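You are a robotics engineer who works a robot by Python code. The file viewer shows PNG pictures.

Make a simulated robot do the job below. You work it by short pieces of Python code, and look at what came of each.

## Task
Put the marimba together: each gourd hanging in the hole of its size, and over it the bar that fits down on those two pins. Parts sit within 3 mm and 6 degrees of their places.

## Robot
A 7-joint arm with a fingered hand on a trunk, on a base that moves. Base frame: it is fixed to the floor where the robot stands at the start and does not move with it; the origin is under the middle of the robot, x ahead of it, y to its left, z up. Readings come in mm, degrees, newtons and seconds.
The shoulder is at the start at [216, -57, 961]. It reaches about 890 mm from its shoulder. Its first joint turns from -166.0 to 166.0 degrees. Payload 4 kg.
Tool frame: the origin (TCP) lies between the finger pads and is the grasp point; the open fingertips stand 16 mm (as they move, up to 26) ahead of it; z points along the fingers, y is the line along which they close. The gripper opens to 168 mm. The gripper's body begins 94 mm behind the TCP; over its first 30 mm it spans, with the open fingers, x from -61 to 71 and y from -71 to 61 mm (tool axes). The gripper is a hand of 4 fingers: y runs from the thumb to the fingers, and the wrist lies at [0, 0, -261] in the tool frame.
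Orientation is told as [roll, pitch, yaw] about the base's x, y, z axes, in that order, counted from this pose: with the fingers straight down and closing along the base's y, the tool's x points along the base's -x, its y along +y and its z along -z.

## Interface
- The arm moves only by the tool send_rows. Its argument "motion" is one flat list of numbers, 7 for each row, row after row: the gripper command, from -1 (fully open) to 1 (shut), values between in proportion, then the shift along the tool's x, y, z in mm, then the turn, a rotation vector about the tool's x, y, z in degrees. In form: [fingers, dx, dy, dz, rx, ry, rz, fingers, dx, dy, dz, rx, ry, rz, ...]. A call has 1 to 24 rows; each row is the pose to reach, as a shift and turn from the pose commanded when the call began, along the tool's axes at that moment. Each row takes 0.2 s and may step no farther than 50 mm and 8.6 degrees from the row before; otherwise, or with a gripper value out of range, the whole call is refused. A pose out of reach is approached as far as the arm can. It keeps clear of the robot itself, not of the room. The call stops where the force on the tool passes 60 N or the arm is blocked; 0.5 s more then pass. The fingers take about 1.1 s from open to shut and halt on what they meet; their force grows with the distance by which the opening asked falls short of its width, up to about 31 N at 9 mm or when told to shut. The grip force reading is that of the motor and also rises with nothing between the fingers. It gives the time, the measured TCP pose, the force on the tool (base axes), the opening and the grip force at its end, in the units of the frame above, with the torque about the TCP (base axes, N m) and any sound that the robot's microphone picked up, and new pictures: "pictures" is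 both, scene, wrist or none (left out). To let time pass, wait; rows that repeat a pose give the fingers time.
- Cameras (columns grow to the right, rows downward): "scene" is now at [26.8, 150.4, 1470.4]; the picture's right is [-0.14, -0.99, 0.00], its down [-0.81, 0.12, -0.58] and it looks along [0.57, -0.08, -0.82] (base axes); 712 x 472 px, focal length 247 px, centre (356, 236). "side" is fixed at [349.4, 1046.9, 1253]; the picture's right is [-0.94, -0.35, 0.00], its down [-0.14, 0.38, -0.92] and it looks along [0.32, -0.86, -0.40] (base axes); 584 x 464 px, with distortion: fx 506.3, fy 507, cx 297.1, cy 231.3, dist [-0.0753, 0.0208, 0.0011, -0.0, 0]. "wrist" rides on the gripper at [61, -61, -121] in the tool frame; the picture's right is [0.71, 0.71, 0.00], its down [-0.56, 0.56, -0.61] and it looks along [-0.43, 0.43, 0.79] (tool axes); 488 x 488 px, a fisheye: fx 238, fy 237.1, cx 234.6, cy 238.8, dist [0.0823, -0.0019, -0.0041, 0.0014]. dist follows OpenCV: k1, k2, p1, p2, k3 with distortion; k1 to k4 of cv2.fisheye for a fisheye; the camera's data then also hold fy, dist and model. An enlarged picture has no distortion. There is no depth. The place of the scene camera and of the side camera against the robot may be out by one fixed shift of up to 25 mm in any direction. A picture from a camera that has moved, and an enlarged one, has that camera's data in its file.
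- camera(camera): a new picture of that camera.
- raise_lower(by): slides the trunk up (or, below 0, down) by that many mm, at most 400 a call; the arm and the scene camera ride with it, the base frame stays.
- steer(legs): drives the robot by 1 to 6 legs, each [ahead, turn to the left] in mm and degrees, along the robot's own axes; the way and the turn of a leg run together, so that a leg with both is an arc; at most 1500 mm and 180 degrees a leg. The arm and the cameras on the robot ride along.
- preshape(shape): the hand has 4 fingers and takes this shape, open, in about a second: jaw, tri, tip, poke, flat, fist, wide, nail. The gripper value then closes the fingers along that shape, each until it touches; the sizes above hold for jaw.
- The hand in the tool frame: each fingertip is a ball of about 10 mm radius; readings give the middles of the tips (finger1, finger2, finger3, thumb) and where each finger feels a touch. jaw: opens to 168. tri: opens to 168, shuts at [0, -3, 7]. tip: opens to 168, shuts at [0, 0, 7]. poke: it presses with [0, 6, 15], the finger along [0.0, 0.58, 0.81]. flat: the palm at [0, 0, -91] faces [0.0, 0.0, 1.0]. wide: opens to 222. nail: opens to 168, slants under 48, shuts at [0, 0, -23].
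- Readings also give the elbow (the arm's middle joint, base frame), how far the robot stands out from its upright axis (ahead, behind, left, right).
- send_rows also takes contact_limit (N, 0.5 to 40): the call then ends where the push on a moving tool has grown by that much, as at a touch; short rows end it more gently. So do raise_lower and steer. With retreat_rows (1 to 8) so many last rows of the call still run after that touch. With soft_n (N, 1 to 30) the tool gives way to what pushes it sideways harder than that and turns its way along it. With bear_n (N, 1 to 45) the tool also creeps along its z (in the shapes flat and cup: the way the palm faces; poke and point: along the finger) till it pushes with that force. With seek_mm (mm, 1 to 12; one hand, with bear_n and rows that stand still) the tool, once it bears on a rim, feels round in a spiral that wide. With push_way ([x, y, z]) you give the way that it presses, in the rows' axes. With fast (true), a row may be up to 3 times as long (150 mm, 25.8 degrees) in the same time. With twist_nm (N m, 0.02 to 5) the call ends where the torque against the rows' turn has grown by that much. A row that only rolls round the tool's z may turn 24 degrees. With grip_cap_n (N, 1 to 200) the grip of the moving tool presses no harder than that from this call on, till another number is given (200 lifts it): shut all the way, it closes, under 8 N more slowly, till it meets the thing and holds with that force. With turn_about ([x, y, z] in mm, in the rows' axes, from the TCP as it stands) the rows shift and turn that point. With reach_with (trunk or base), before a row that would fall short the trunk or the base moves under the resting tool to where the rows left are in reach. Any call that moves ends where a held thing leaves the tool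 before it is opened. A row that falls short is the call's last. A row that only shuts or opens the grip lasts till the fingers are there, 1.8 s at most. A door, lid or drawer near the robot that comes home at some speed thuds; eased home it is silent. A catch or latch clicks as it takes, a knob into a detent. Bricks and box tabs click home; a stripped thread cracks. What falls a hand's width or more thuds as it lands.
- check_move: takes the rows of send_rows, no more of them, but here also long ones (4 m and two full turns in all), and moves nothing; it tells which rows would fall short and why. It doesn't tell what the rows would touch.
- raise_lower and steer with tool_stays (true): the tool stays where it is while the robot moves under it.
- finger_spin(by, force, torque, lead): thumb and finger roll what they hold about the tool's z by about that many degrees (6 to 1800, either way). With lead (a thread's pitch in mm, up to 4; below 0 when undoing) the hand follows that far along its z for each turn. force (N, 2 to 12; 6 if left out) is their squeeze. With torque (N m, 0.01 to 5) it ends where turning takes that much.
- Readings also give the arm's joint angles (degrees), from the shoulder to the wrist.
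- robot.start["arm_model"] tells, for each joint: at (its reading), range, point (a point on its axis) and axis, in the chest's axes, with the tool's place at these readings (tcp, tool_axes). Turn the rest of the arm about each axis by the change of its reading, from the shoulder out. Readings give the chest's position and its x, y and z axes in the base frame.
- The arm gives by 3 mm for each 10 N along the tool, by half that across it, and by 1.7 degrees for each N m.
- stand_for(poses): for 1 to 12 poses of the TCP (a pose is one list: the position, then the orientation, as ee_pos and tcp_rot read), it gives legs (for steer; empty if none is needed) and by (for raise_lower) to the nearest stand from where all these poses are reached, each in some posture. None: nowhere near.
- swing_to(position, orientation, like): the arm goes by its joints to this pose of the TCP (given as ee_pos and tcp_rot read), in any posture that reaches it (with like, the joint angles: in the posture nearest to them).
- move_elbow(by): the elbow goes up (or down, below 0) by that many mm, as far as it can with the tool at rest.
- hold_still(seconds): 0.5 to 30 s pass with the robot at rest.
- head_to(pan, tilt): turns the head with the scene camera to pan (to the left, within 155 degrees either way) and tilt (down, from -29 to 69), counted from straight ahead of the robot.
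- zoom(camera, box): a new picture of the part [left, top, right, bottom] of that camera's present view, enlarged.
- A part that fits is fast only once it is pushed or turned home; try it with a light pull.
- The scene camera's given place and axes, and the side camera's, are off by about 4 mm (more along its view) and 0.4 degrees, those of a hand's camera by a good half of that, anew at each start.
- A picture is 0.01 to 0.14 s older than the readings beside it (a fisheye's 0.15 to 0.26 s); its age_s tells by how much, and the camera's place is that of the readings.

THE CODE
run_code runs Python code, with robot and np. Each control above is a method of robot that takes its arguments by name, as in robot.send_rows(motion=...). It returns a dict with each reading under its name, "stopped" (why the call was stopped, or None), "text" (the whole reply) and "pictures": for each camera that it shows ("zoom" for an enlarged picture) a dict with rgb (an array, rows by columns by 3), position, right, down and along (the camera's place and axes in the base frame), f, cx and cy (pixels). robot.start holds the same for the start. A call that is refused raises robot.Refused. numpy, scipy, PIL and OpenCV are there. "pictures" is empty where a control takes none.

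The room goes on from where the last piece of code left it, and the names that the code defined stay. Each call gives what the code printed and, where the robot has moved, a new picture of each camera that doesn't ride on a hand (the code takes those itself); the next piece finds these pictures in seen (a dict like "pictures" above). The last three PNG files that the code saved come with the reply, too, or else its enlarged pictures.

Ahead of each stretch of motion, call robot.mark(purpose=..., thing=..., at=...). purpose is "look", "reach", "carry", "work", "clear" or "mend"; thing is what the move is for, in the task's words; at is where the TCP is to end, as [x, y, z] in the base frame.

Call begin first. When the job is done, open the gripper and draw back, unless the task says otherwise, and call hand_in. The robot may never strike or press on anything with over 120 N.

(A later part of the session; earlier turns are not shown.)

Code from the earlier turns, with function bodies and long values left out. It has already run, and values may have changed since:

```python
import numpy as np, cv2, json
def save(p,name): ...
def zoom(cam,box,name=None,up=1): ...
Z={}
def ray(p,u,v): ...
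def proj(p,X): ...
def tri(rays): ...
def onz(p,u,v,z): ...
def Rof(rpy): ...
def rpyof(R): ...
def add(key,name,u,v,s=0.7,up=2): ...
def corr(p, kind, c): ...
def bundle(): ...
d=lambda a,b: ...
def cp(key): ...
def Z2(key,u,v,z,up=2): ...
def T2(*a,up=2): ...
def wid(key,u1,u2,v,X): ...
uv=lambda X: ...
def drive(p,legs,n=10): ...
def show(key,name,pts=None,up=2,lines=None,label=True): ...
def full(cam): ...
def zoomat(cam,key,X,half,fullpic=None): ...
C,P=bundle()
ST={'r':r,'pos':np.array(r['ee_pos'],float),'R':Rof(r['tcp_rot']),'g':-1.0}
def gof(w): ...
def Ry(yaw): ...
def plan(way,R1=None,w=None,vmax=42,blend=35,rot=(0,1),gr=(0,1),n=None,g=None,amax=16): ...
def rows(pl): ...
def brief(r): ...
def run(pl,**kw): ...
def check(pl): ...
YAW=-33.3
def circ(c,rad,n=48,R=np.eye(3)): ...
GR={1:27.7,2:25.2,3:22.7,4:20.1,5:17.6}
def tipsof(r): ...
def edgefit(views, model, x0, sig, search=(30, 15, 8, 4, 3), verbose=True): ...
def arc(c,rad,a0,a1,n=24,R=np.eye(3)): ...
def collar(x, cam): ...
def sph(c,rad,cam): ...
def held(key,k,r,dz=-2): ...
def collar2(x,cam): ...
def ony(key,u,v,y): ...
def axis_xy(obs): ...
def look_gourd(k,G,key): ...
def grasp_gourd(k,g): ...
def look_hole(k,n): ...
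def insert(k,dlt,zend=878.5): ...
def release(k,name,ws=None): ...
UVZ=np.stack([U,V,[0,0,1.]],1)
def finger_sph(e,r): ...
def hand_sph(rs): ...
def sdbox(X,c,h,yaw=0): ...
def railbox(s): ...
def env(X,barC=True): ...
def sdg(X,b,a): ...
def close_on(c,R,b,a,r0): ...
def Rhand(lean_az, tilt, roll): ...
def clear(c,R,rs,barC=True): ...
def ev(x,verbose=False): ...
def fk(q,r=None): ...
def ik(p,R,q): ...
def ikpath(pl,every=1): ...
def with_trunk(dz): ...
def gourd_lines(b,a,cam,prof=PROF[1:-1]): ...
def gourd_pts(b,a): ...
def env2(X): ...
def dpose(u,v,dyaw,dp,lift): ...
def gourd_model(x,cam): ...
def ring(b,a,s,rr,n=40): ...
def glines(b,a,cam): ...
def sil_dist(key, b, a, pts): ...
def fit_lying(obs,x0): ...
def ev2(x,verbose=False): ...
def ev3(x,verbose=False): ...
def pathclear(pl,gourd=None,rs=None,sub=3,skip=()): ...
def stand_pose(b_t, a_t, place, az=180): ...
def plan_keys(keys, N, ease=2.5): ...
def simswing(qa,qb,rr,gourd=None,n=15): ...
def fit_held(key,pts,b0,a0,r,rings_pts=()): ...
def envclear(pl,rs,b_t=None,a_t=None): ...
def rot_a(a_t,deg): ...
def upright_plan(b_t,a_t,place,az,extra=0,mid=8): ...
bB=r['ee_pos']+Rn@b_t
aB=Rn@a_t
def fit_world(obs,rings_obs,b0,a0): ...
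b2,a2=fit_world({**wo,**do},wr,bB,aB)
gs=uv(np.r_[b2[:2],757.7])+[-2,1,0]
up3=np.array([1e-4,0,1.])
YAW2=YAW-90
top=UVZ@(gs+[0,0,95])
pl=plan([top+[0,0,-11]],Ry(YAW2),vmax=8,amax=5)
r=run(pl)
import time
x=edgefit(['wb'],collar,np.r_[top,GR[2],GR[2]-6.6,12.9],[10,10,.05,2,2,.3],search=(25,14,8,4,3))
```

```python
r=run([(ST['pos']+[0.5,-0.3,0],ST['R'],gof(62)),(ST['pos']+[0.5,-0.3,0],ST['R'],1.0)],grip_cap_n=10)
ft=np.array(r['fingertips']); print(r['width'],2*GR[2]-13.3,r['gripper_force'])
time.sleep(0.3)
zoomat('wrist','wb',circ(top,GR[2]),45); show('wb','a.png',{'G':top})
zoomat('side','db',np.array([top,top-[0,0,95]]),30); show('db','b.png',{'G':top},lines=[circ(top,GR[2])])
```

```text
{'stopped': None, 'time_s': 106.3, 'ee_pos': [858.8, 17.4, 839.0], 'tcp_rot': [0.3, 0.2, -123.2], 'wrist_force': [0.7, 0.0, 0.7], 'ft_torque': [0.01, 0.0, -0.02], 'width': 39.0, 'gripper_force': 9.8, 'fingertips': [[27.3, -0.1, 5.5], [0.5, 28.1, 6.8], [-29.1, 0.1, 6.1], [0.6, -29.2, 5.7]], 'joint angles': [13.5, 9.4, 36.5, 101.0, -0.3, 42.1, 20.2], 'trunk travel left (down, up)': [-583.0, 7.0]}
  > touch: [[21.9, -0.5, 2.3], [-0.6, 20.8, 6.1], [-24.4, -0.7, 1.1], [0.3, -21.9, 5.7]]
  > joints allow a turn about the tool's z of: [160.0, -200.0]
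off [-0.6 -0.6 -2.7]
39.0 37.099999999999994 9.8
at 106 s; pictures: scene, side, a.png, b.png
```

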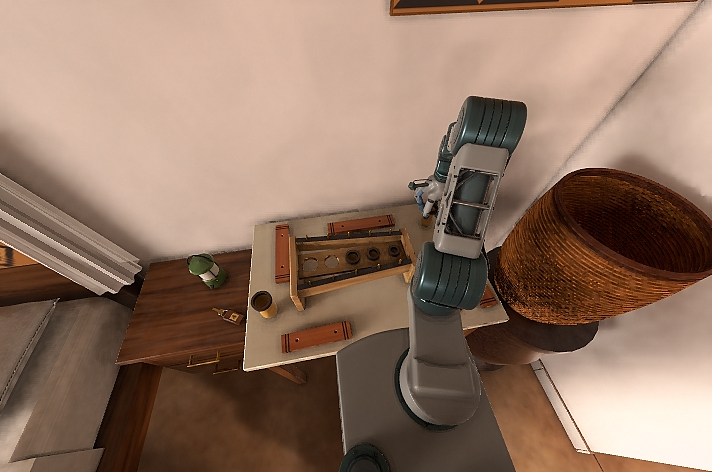

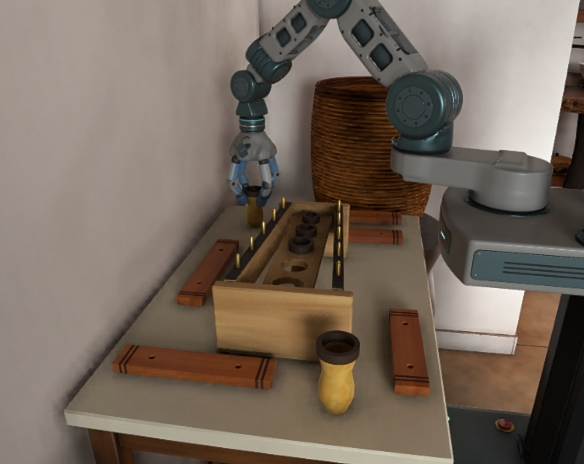

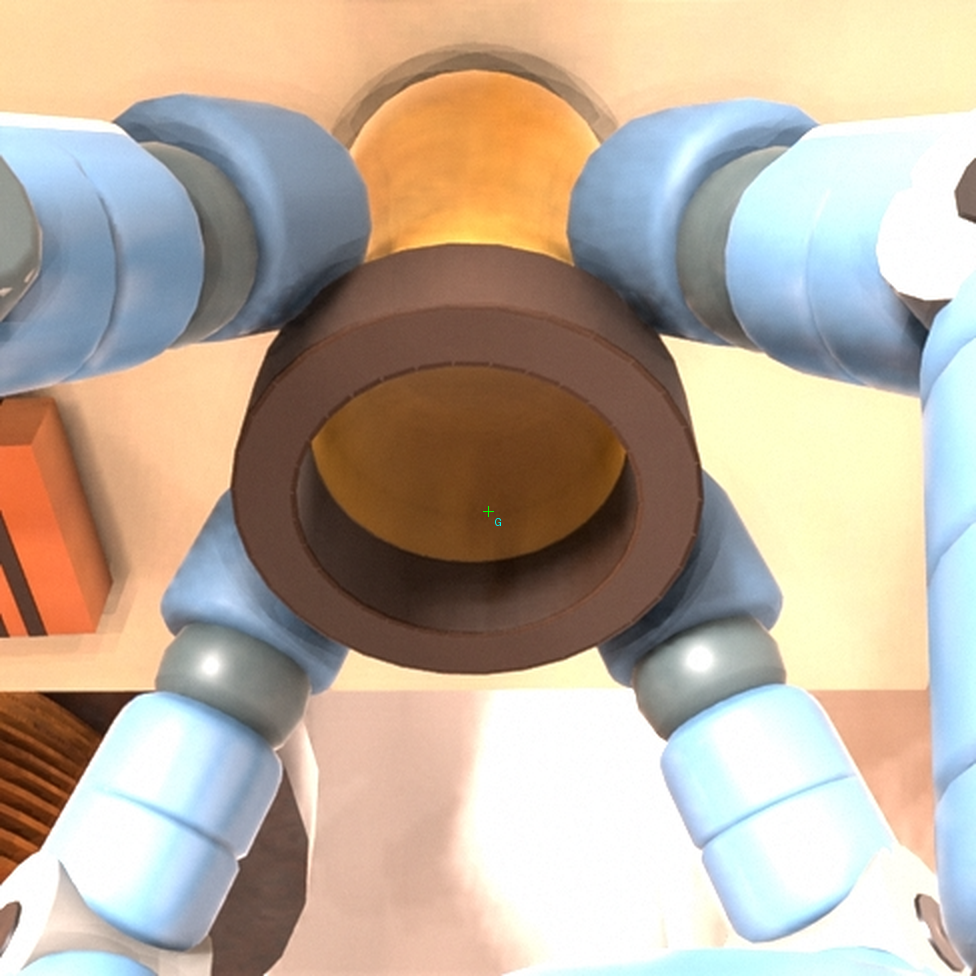

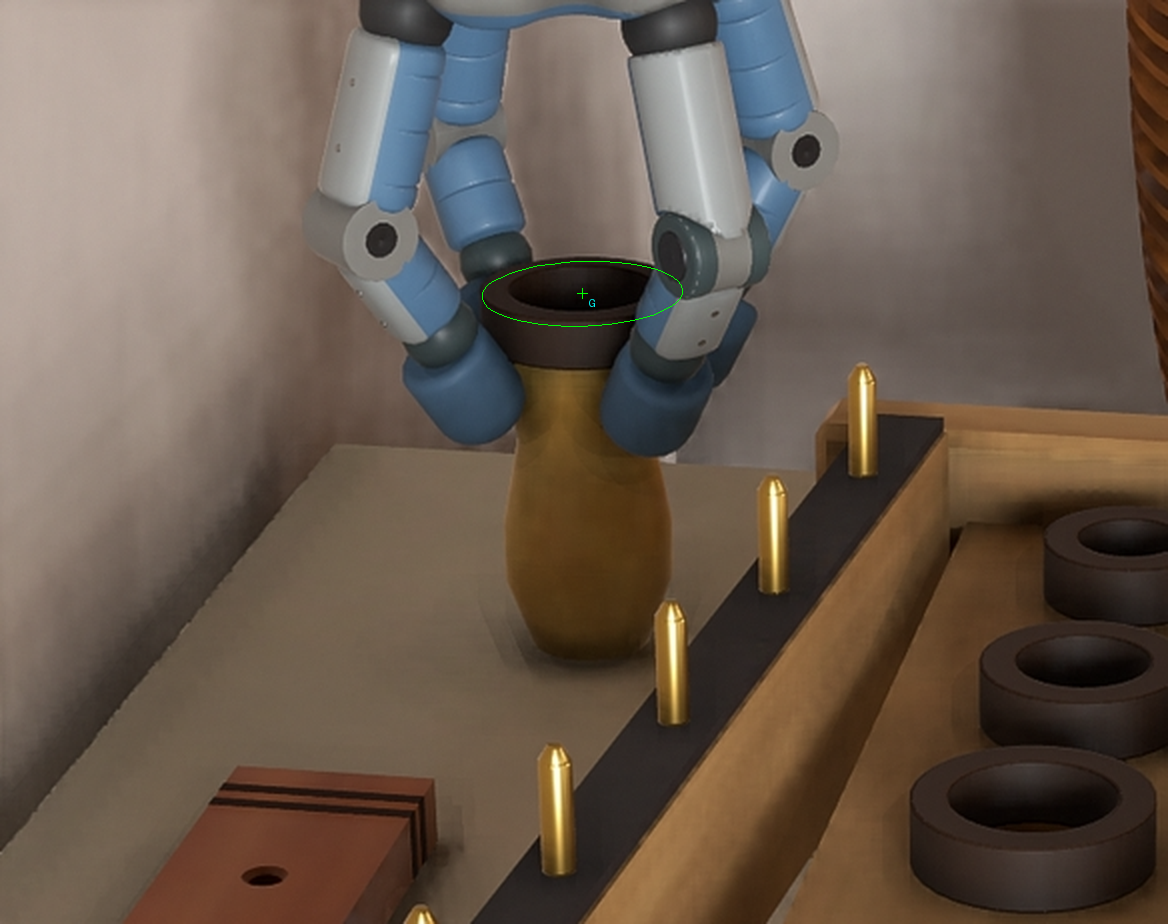

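```python
H=P['h2']; hov=np.r_[H[:2]+[-1.5,-2.5],952.5]
robot.mark(purpose='carry',thing='second largest gourd',at=[float(hov[0]),float(hov[1]),878.5])
p0=ST['pos']
pl=plan([np.r_[p0[:2]+[-6,4],1020],np.r_[hov[:2],1020],hov],Ry(YAW),blend=[70,40],rot=(0.15,0.85),vmax=40,amax=12)
check(pl)
for p,R,g in pl: print(np.round(uv(p)),np.round(rpyof(R),1)[2], end=' | ')
envclear(pl,[28.5]*4,np.array([0,0,82.]),np.array([0,0,-1.]))
```

```text
20 rows every row is in reach
fingertips at the last pose, as now bent (base frame): [[595.0, 376.0, 945.0], [633.0, 384.0, 944.0], [642.0, 345.0, 945.0], [602.0, 337.0, 945.0]]
[ 846. -150.  849.] -123.3 | [ 846. -149.  867.] -123.3 | [ 845. -148.  896.] -123.3 | [ 844. -147.  934.] -118.9 | [ 842. -144.  972.] -113.6 | [ 834. -127. 1004.] -107.5 | [ 820.  -96. 1019.] -100.7 | [ 805.  -61. 1020.] -93.5 | [ 790.  -27. 1020.] -86.0 | [ 775.    8. 1020.] -78.3 | [ 760.   43. 1020.] -70.6 | [ 745.   78. 1020.] -63.1 | [ 730.  112. 1020.] -55.9 | [ 715.  147. 1020.] -49.1 | [ 700.  182. 1020.] -43.0 | [ 685.  216. 1017.] -37.7 | [677. 234. 993.] -33.3 | [677. 234. 971.] -33.3 | [677. 234. 957.] -33.3 | [677. 234. 952.] -33.3 | 0 [ 846.2 -149.6  848.5] [13, 9, 36, 100, 0, 44, 20] 0.0 {} {'table': 9}
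1 [ 845.7 -149.   866.7] [13, 9, 33, 100, 0, 46, 20] 0.0 {} {'table': 27}
2 [ 844.9 -148.2  896.2] [13, 9, 29, 100, 0, 51, 20] 0.0 {} {}
3 [ 843.8 -147.1  934.1] [14, 8, 25, 98, 0, 57, 16] 0.0 {} {}
4 [ 841.9 -144.1  971.7] [15, 7, 21, 96, 0, 63, 11] 0.0 {} {}
5 [ 834.1 -127.4 1004.1] [14, 6, 16, 96, 0, 68, 7] 0.0 {} {}
6 [ 820.3  -96.  1018.8] [13, 4, 10, 101, 0, 69, 3] 0.0 {} {}
7 [ 805.2  -61.3 1020. ] [11, 2, 5, 107, 0, 68, 0] 0.0 {} {}
8 [ 790.1  -26.6 1020. ] [9, 0, 1, 113, 0, 67, -3] 0.0 {} {}
9 [ 775.1    8.2 1020. ] [7, -3, -3, 117, 0, 66, -6] 0.0 {} {}
10 [ 760.    42.9 1020. ] [4, -6, -7, 121, 0, 66, -8] 0.0 {} {'pins': 32}
11 [ 744.9   77.7 1020. ] [1, -9, -10, 124, 0, 66, -10] 0.0 {} {'pins': 33}
12 [ 729.9  112.4 1020. ] [-2, -11, -13, 126, 0, 66, -11] 0.0 {} {'pins': 32}
13 [ 714.8  147.2 1020. ] [-5, -14, -15, 128, 0, 67, -12] 0.0 {} {'pins': 38}
14 [ 699.7  181.9 1020. ] [-9, -16, -16, 129, 0, 67, -12] 0.0 {} {}
15 [ 684.8  216.4 1016.9] [-13, -19, -16, 130, 0, 66, -11] 0.0 {} {}
16 [677.3 233.7 993.4] [-15, -20, -14, 133, 0, 61, -12] 0.0 {} {}
17 [677.1 234.2 970.7] [-15, -20, -11, 136, 0, 56, -12] 0.0 {} {'shelf': 31}
18 [677.1 234.2 957. ] [-15, -20, -10, 137, 0, 52, -12] 0.0 {} {'shelf': 18}
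19 [677.1 234.2 952.5] [-15, -20, -9, 138, 0, 51, -12] 0.0 {} {'shelf': 13}
at 106 s; pictures: scene, side
```

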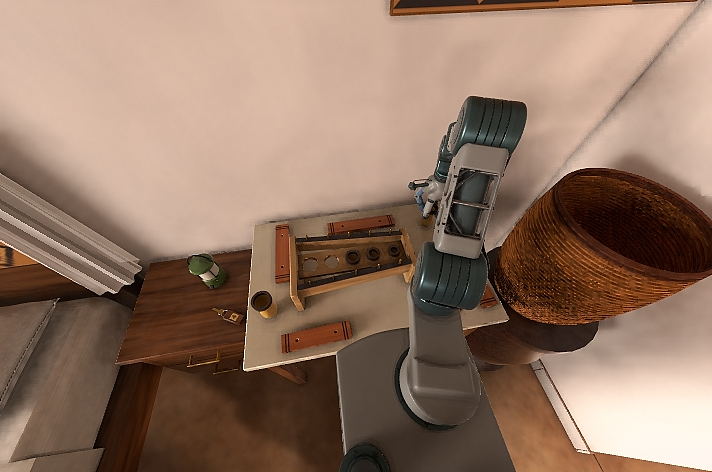

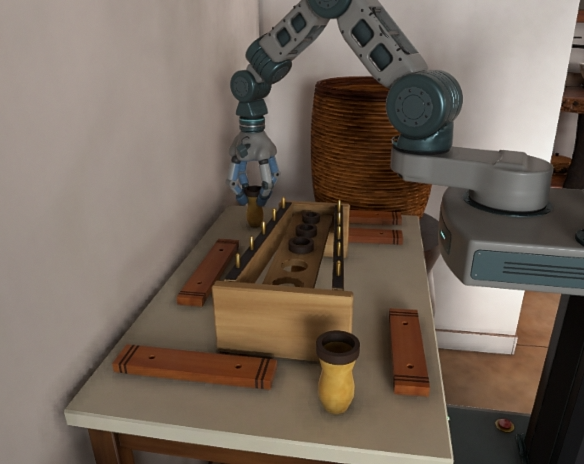

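```python
r=run(pl)
time.sleep(0.3)
look_hole(2,'h2')
```

```text
{'stopped': None, 'time_s': 110.8, 'ee_pos': [617.5, 361.4, 951.9], 'tcp_rot': [0.2, -0.1, -33.6], 'wrist_force': [-0.4, 0.7, -0.4], 'ft_torque': [0.03, -0.02, 0.0], 'width': 39.0, 'gripper_force': 10.2, 'fingertips': [[27.3, -0.1, 5.5], [0.5, 28.1, 6.8], [-28.0, -0.2, 6.0], [0.0, -27.5, 5.8]], 'joint angles': [-16.1, -18.9, -9.6, 138.2, 0.1, 51.0, -11.8], 'trunk travel left (down, up)': [-583.0, 7.0]}
  > touch: [[21.2, 0.7, 3.1], [-1.0, 21.7, 5.7], [-22.3, -0.1, 2.3], [0.3, -21.7, 3.8]]
  > joints allow a turn about the tool's z of: [210.0, -170.0]
off [-0.9 -0.2 -0.6]
at 111 s; pictures: scene, side, a.png, b.png, c.png
```

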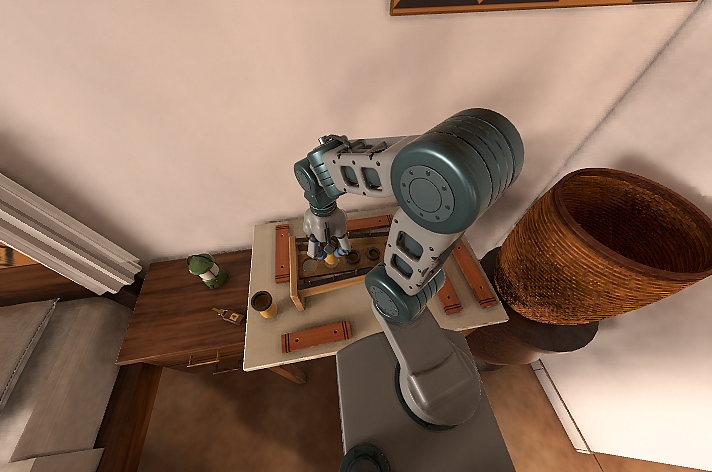

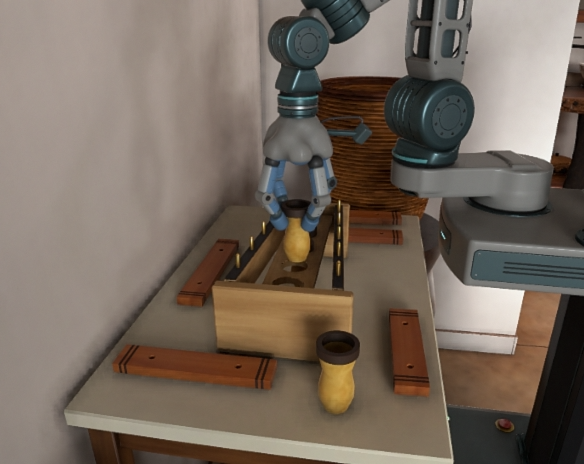

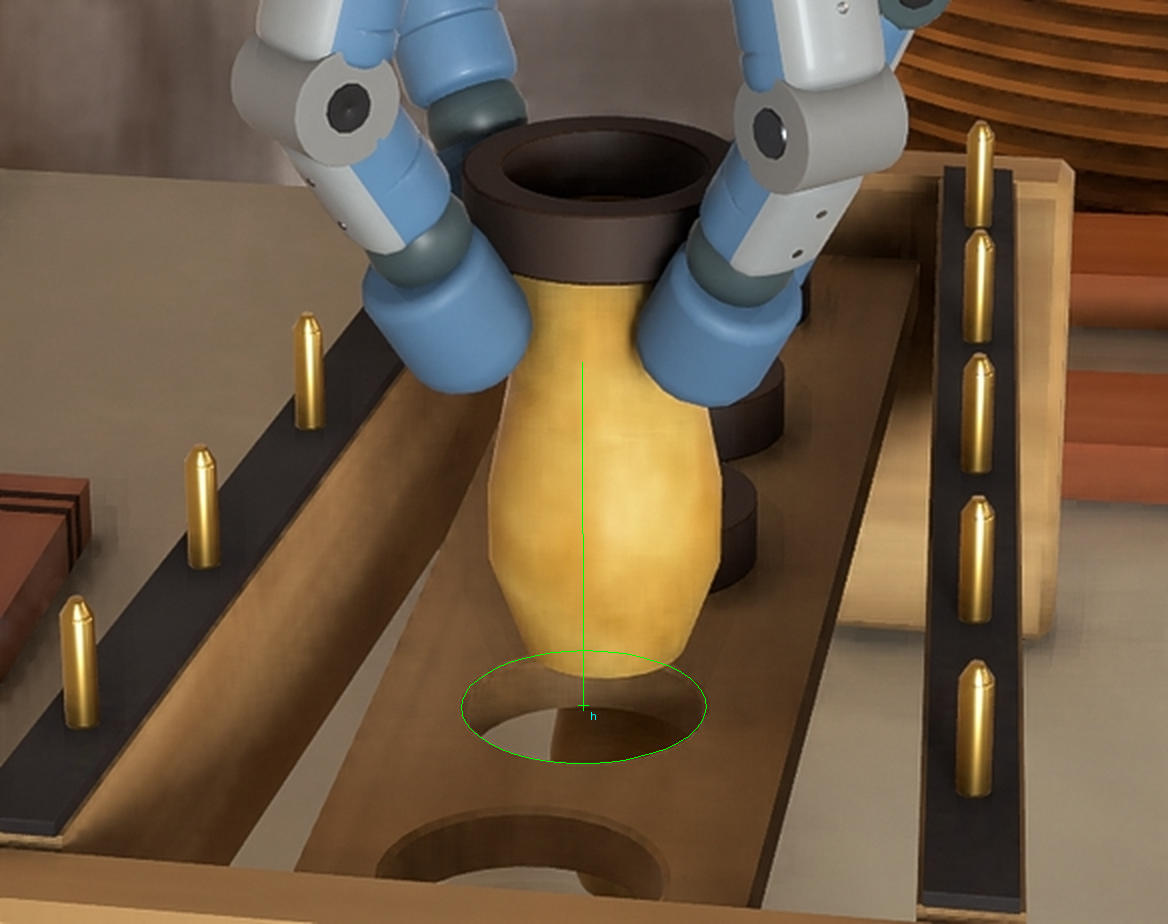

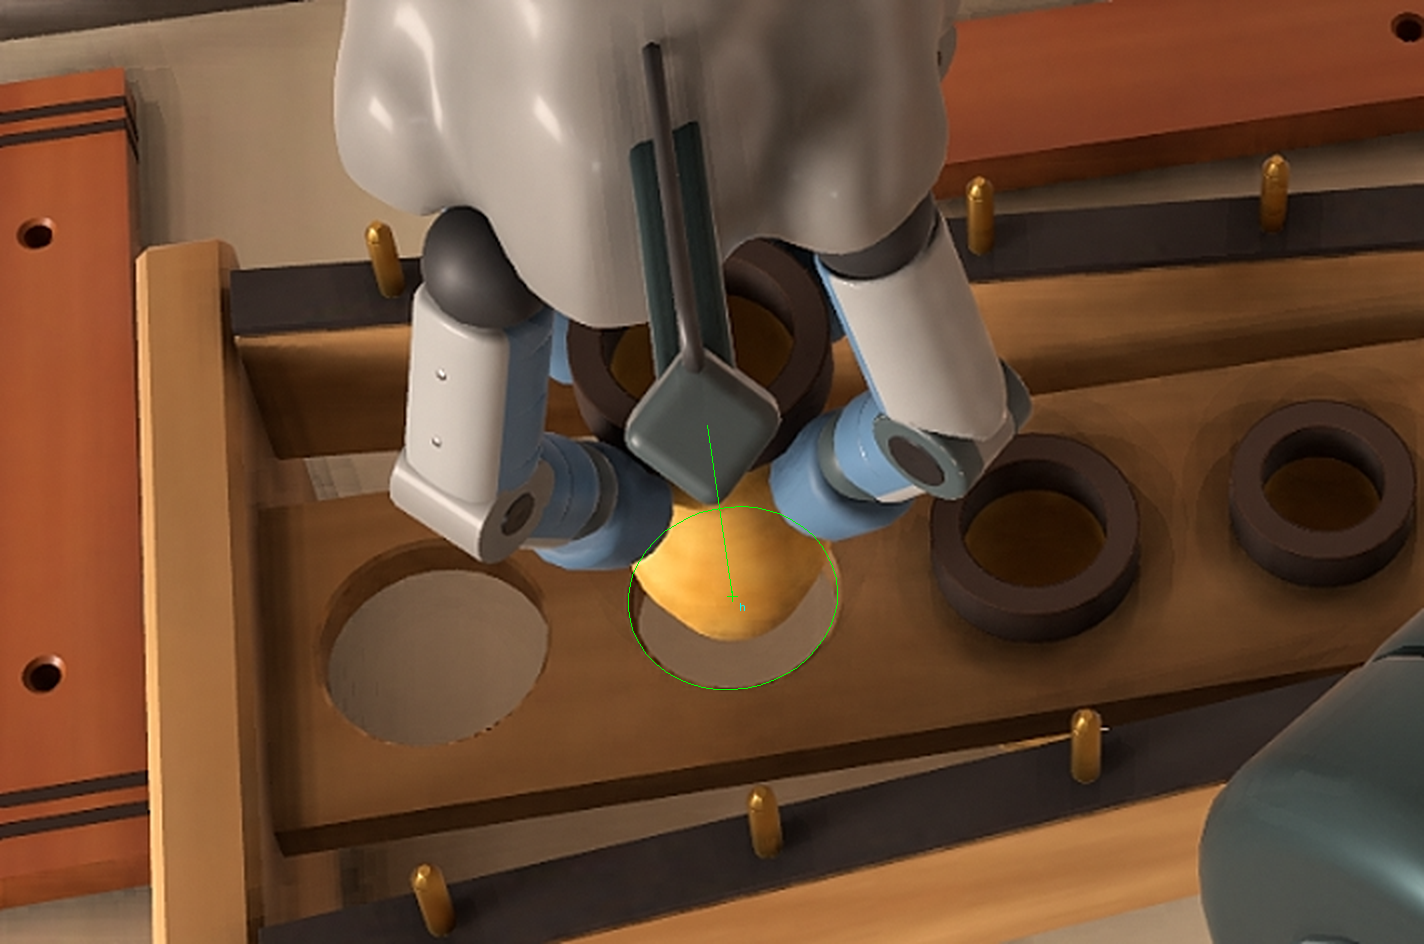

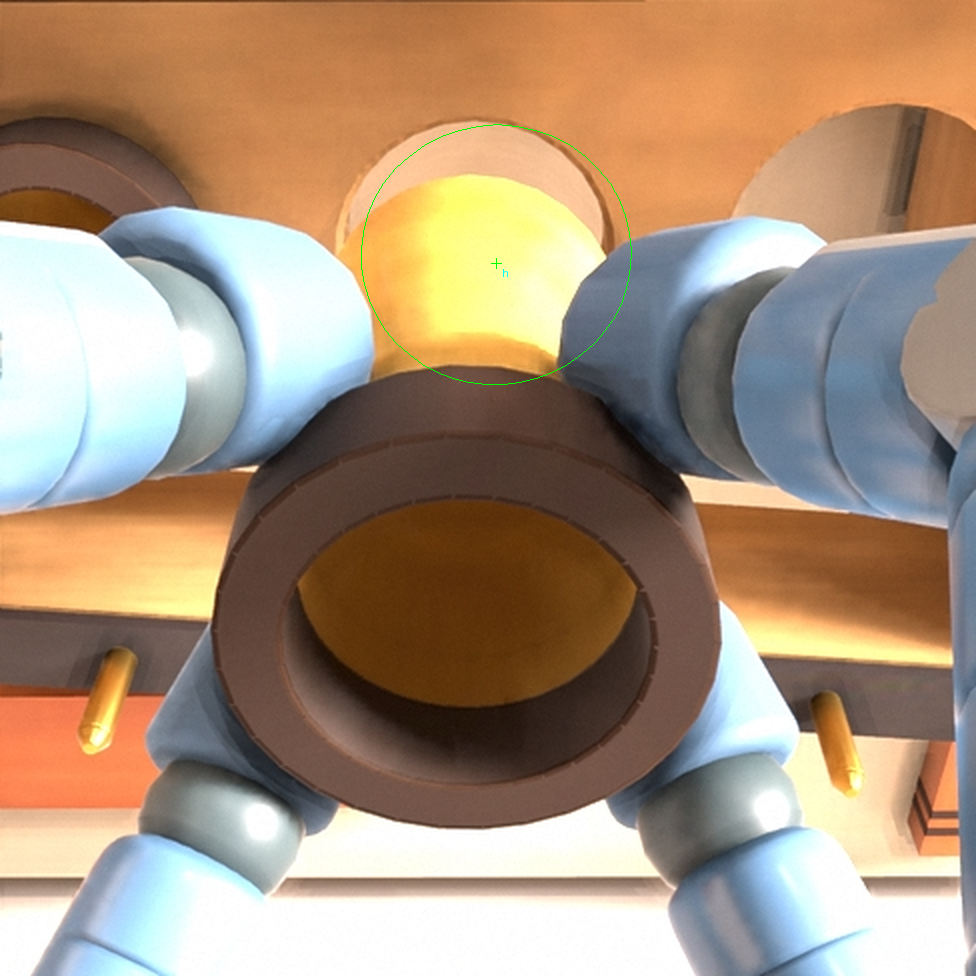

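```python
gx=axis_xy([('dh2',605.5,530),('sh2',729-3,553)]); d=np.r_[P['h2'][:2]-gx,0]; print(gx,d,UVZ.T@d)
r=insert(2,d,zend=878.5)
time.sleep(0.3)
look_hole(2,'h2b')
```

```text
[615.8 363.3] [4.1 0.9 0. ] [4.2 0.  0. ]
{'stopped': None, 'time_s': 114.3, 'ee_pos': [621.5, 361.9, 876.6], 'tcp_rot': [0.4, -0.1, -33.4], 'wrist_force': [-0.1, -0.2, 1.6], 'ft_torque': [0.02, -0.01, -0.01], 'width': 38.9, 'gripper_force': 10.3, 'fingertips': [[27.3, -0.1, 5.5], [0.0, 26.7, 6.6], [-28.0, -0.2, 6.0], [0.0, -27.5, 5.8]], 'joint angles': [-15.9, -18.5, 4.2, 142.4, 0.1, 33.0, -12.6], 'trunk travel left (down, up)': [-583.0, 7.0]}
  > touch: [[20.9, -0.4, 4.0], [-0.8, 21.7, 6.5], [-22.6, 0.1, 3.1], [-0.3, -22.5, 5.4]]
  > joints allow a turn about the tool's z of: [210.0, -170.0]
off [-1.1 -0.6 -1.9]
at 114 s; pictures: scene, side, a.png, b.png, c.png
```

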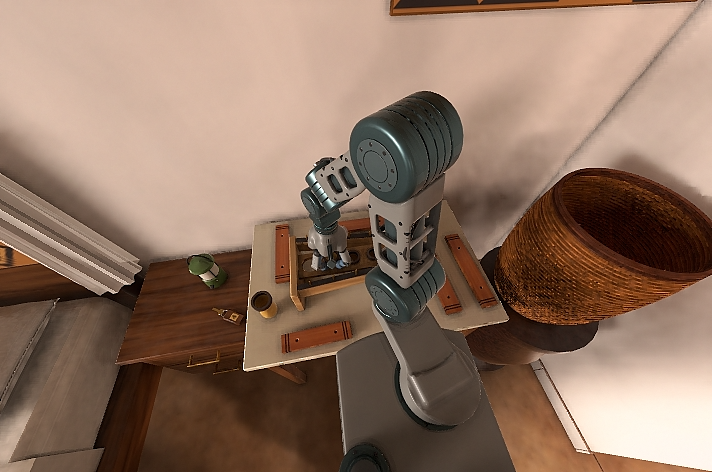

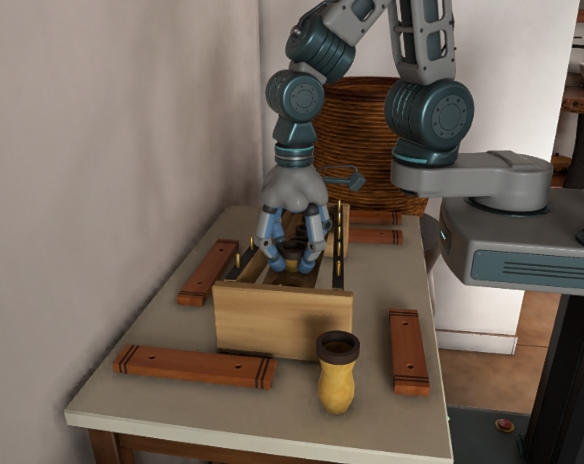

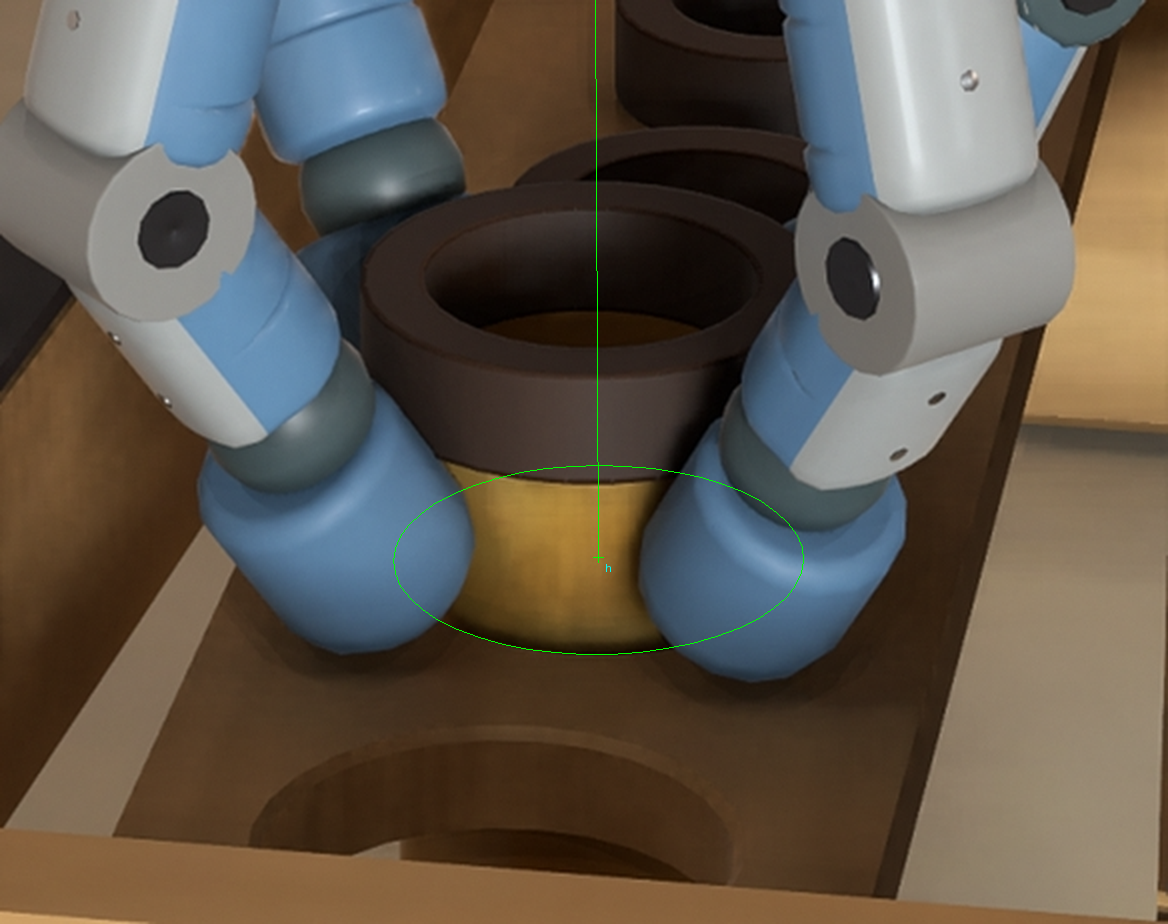

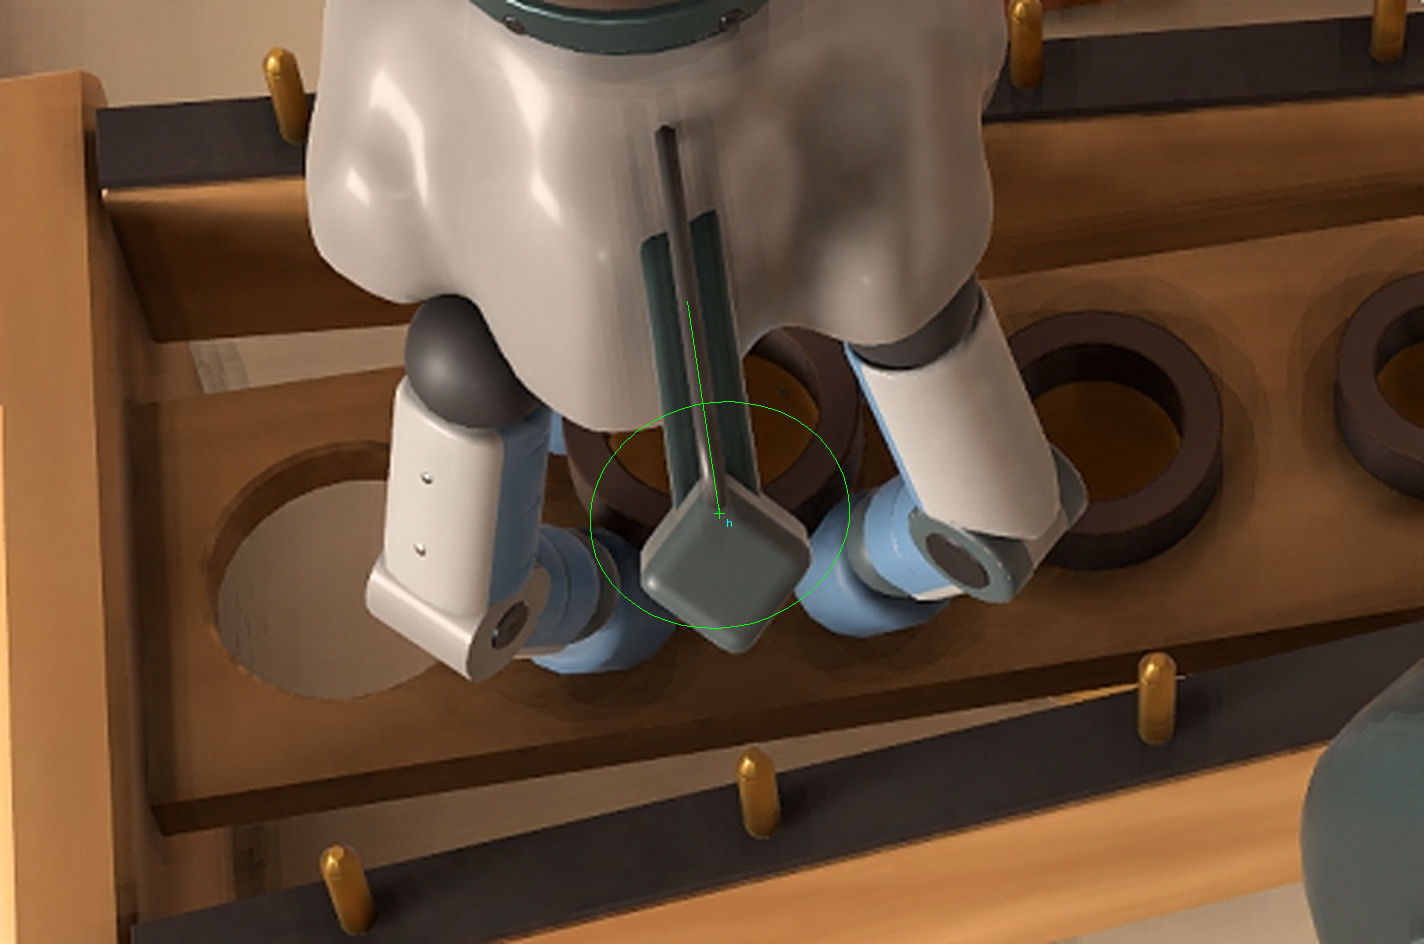

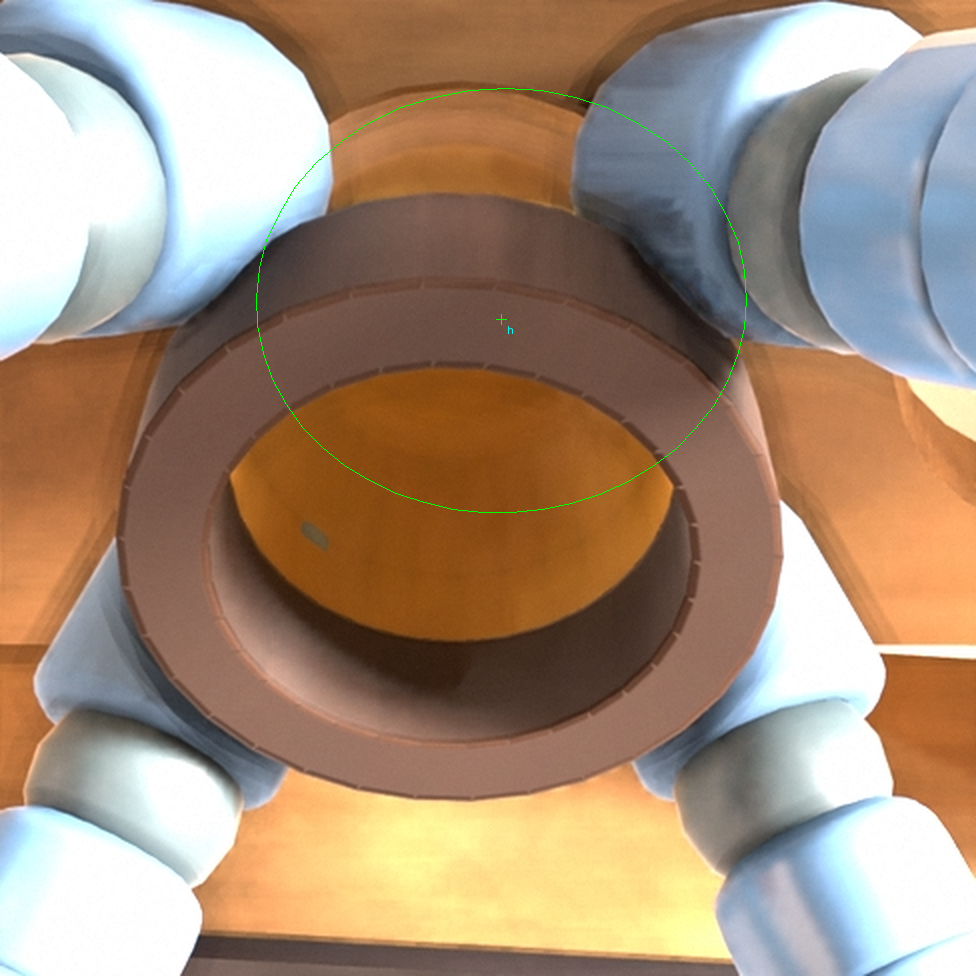

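```python
r=release(2,'second largest gourd')
G1=np.array([487.9,550.1,860.6]); print(P.get('G1'))
p0=ST['pos']
pl=plan([np.r_[p0[:2],965],np.r_[G1[:2],965],G1+[0,0,32]],w=80,blend=[30,45],gr=(0.3,0.9))
check(pl); pathclear(pl)
zoomat('scene','sh2c',np.array([P['h2'],ST['pos']]),25); show('sh2c','b.png',{'h':P['h2']})
zoomat('side','dh2c',np.array([P['h2'],ST['pos']]),25); show('dh2c','a.png',{'h':P['h2']},lines=[circ(P['h2']+[0,0,13],GR[2])])
```

```text
{'stopped': None, 'time_s': 116.2, 'ee_pos': [621.3, 362.2, 876.3], 'tcp_rot': [0.4, -0.1, -33.4], 'wrist_force': [0.7, 0.6, -0.3], 'ft_torque': [-0.01, 0.02, 0.01], 'width': 56.0, 'gripper_force': 0.0, 'fingertips': [[33.6, 0.4, 4.9], [0.0, 31.7, 5.2], [-31.5, -0.8, 5.3], [-0.1, -36.6, 5.7]], 'joint angles': [-16.0, -18.5, 4.3, 142.3, 0.1, 33.1, -12.6], 'trunk travel left (down, up)': [-583.0, 7.0]}
  > mean force: [0.1, 0.0, 0.72]
  > touch: [[24.6, 0.3, 5.4], [-1.1, 22.7, 4.5], [-24.1, 0.0, 5.4], -]
  > joints allow a turn about the tool's z of: [210.0, -170.0]
off [-1.3 -0.3 -2.2]
[487.9 550.1 860.6]
12 rows every row is in reach
fingertips at the last pose, as now bent (base frame): [[460.0, 568.0, 886.0], [504.0, 575.0, 886.0], [514.0, 532.0, 886.0], [467.0, 519.0, 885.0]]
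{'endL': (37.6, 11), 'railf': (12.6, 0), 'railn': (17.2, 0), 'shelf': (7.0, 0), 'pins': (10.8, 0)}
at 116 s; pictures: scene, side, b.png, a.png
```

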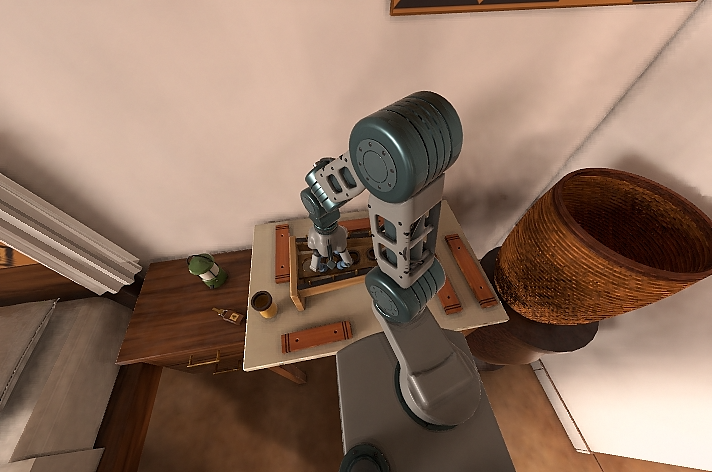

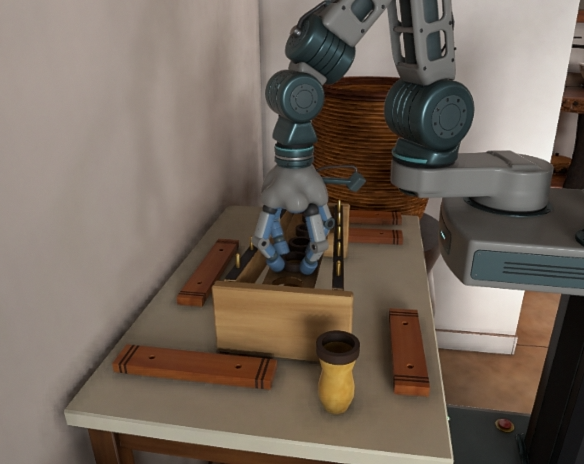

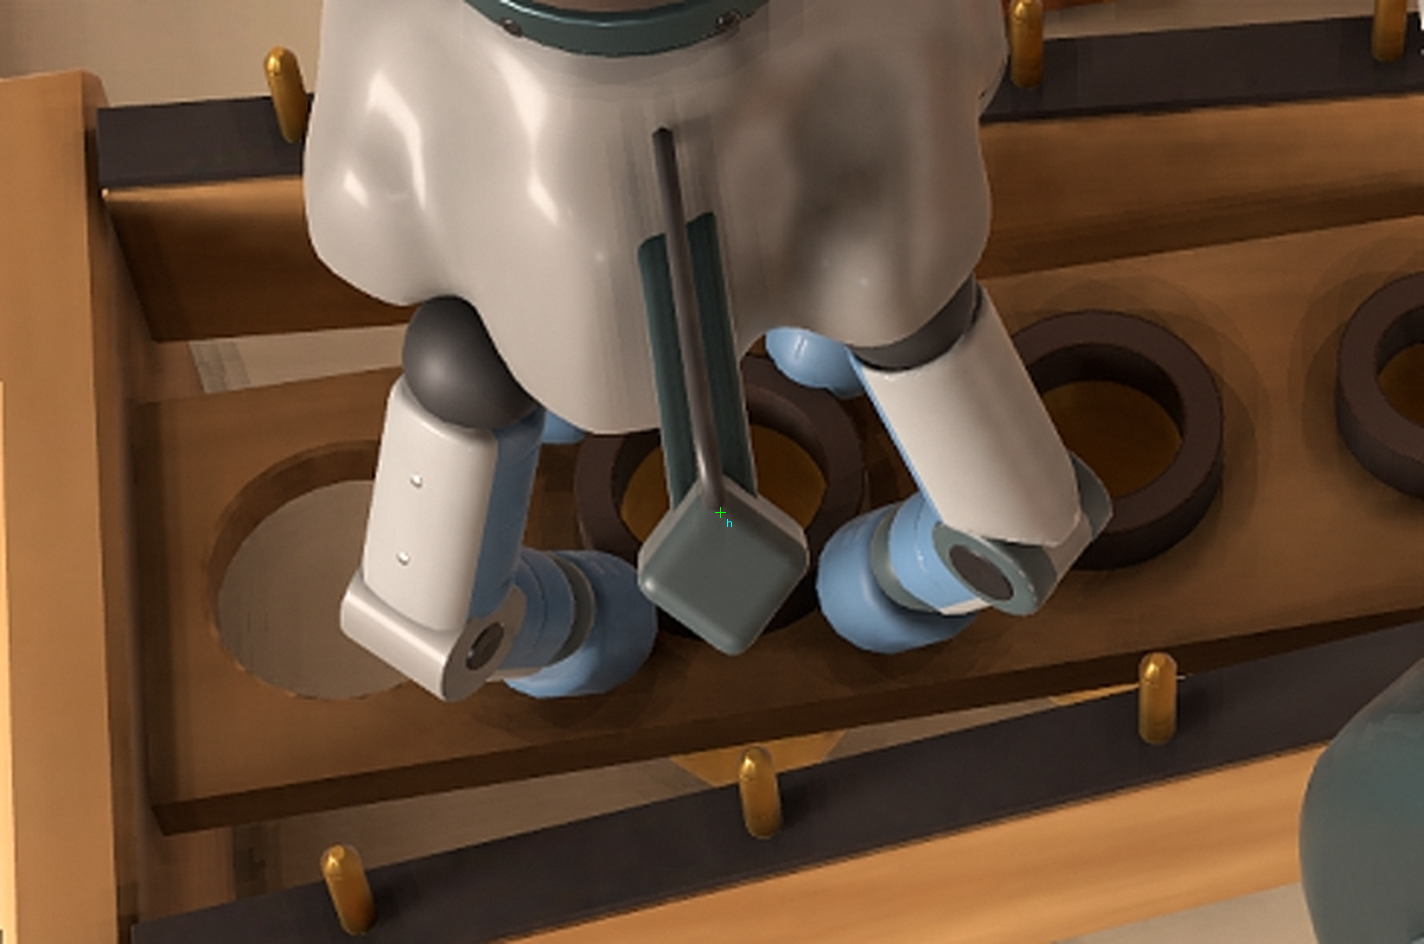

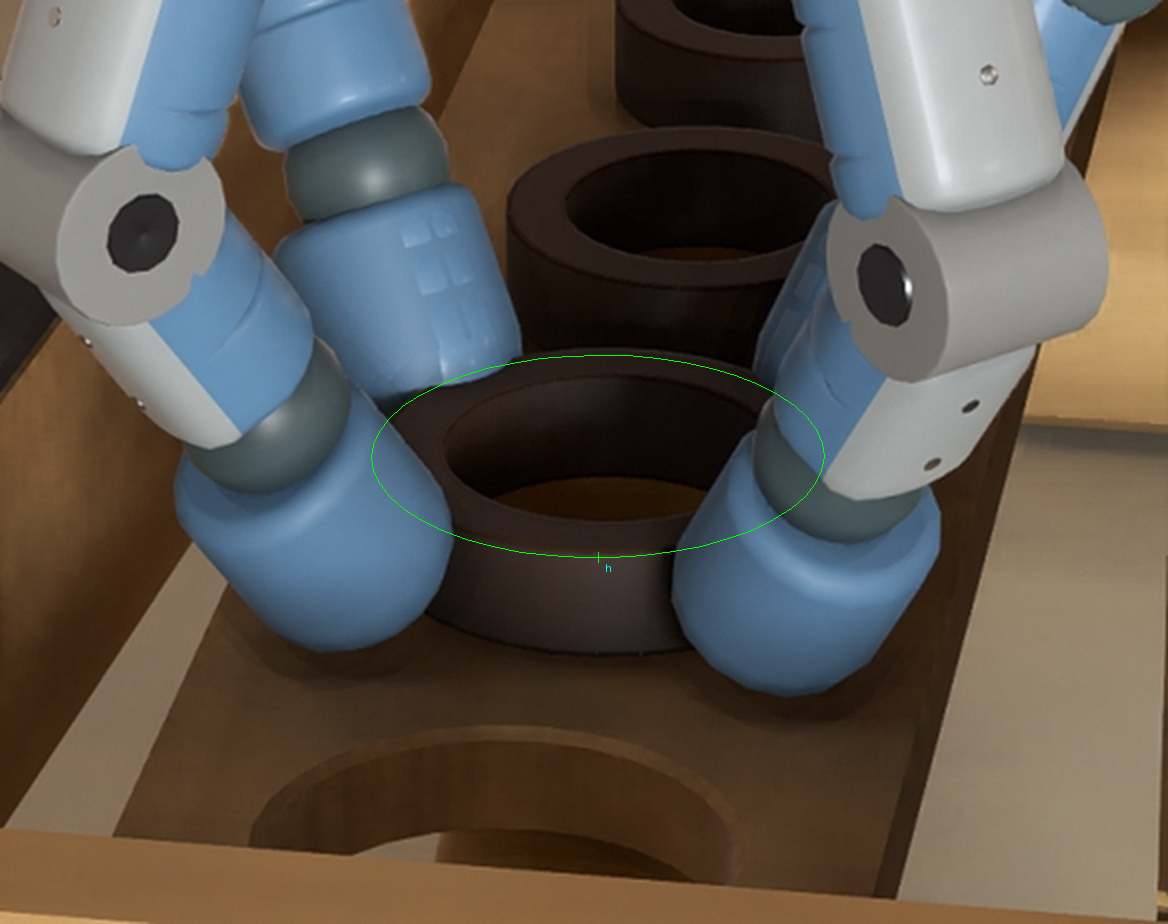

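```python
pl=plan([np.r_[p0[:2],965],np.r_[G1[:2],965],G1+[0,0,32]],w=80,blend=[30,45],gr=(0.0,0.6))
pl[0]=(pl[0][0],pl[0][1],gof(64)); pl[1]=(pl[1][0],pl[1][1],gof(66))
print([round((1-g)*84) for _,_,g in pl]); pathclear(pl)
robot.mark(purpose='reach',thing='largest gourd',at=(G1+[0,0,-11]).tolist())
r=run(pl); time.sleep(0.3)
g=look_gourd(1,G1,'wG1')
zoomat('scene','sf',np.array([P['h1'],P['h5'],P['pf1'],P['pn5']]),15); show('sf','b.png',{},lines=[circ(P[f'h{k}']+[0,0,13],GR[k]) for k in range(2,6)])
```

```text
[64, 66, 67, 71, 74, 77, 80, 80, 80, 80, 80, 80]
{'endL': (37.6, 11), 'railf': (12.0, 0), 'railn': (16.6, 0), 'shelf': (7.0, 0), 'pins': (10.7, 0)}
{'stopped': None, 'time_s': 119.2, 'ee_pos': [486.4, 550.6, 889.9], 'tcp_rot': [0.3, -0.2, -33.4], 'wrist_force': [0.5, 0.3, 0.8], 'ft_torque': [0.0, 0.02, 0.01], 'width': 78.5, 'gripper_force': 0.1, 'fingertips': [[49.2, 0.7, 7.7], [0.0, 49.1, 6.6], [-48.9, 0.1, 7.5], [-0.4, -48.8, 7.7]], 'joint angles': [-42.6, -21.5, 13.4, 126.0, 0.3, 40.4, 16.9], 'trunk travel left (down, up)': [-583.0, 7.0]}
  > joints allow a turn about the tool's z of: [170.0, -200.0]
off [-1.5  0.5 -2.7]
fit [487.68, 545.87, 860.6, 27.69, 21.39, 12.89] n 90 med 0.23
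gourd [487.4 547.3 860.6] minus hand [  1.   -3.3 -29.3] minus cmd [ -0.5  -2.8 -32. ]
at 119 s; pictures: scene, side, a.png, b.png
```

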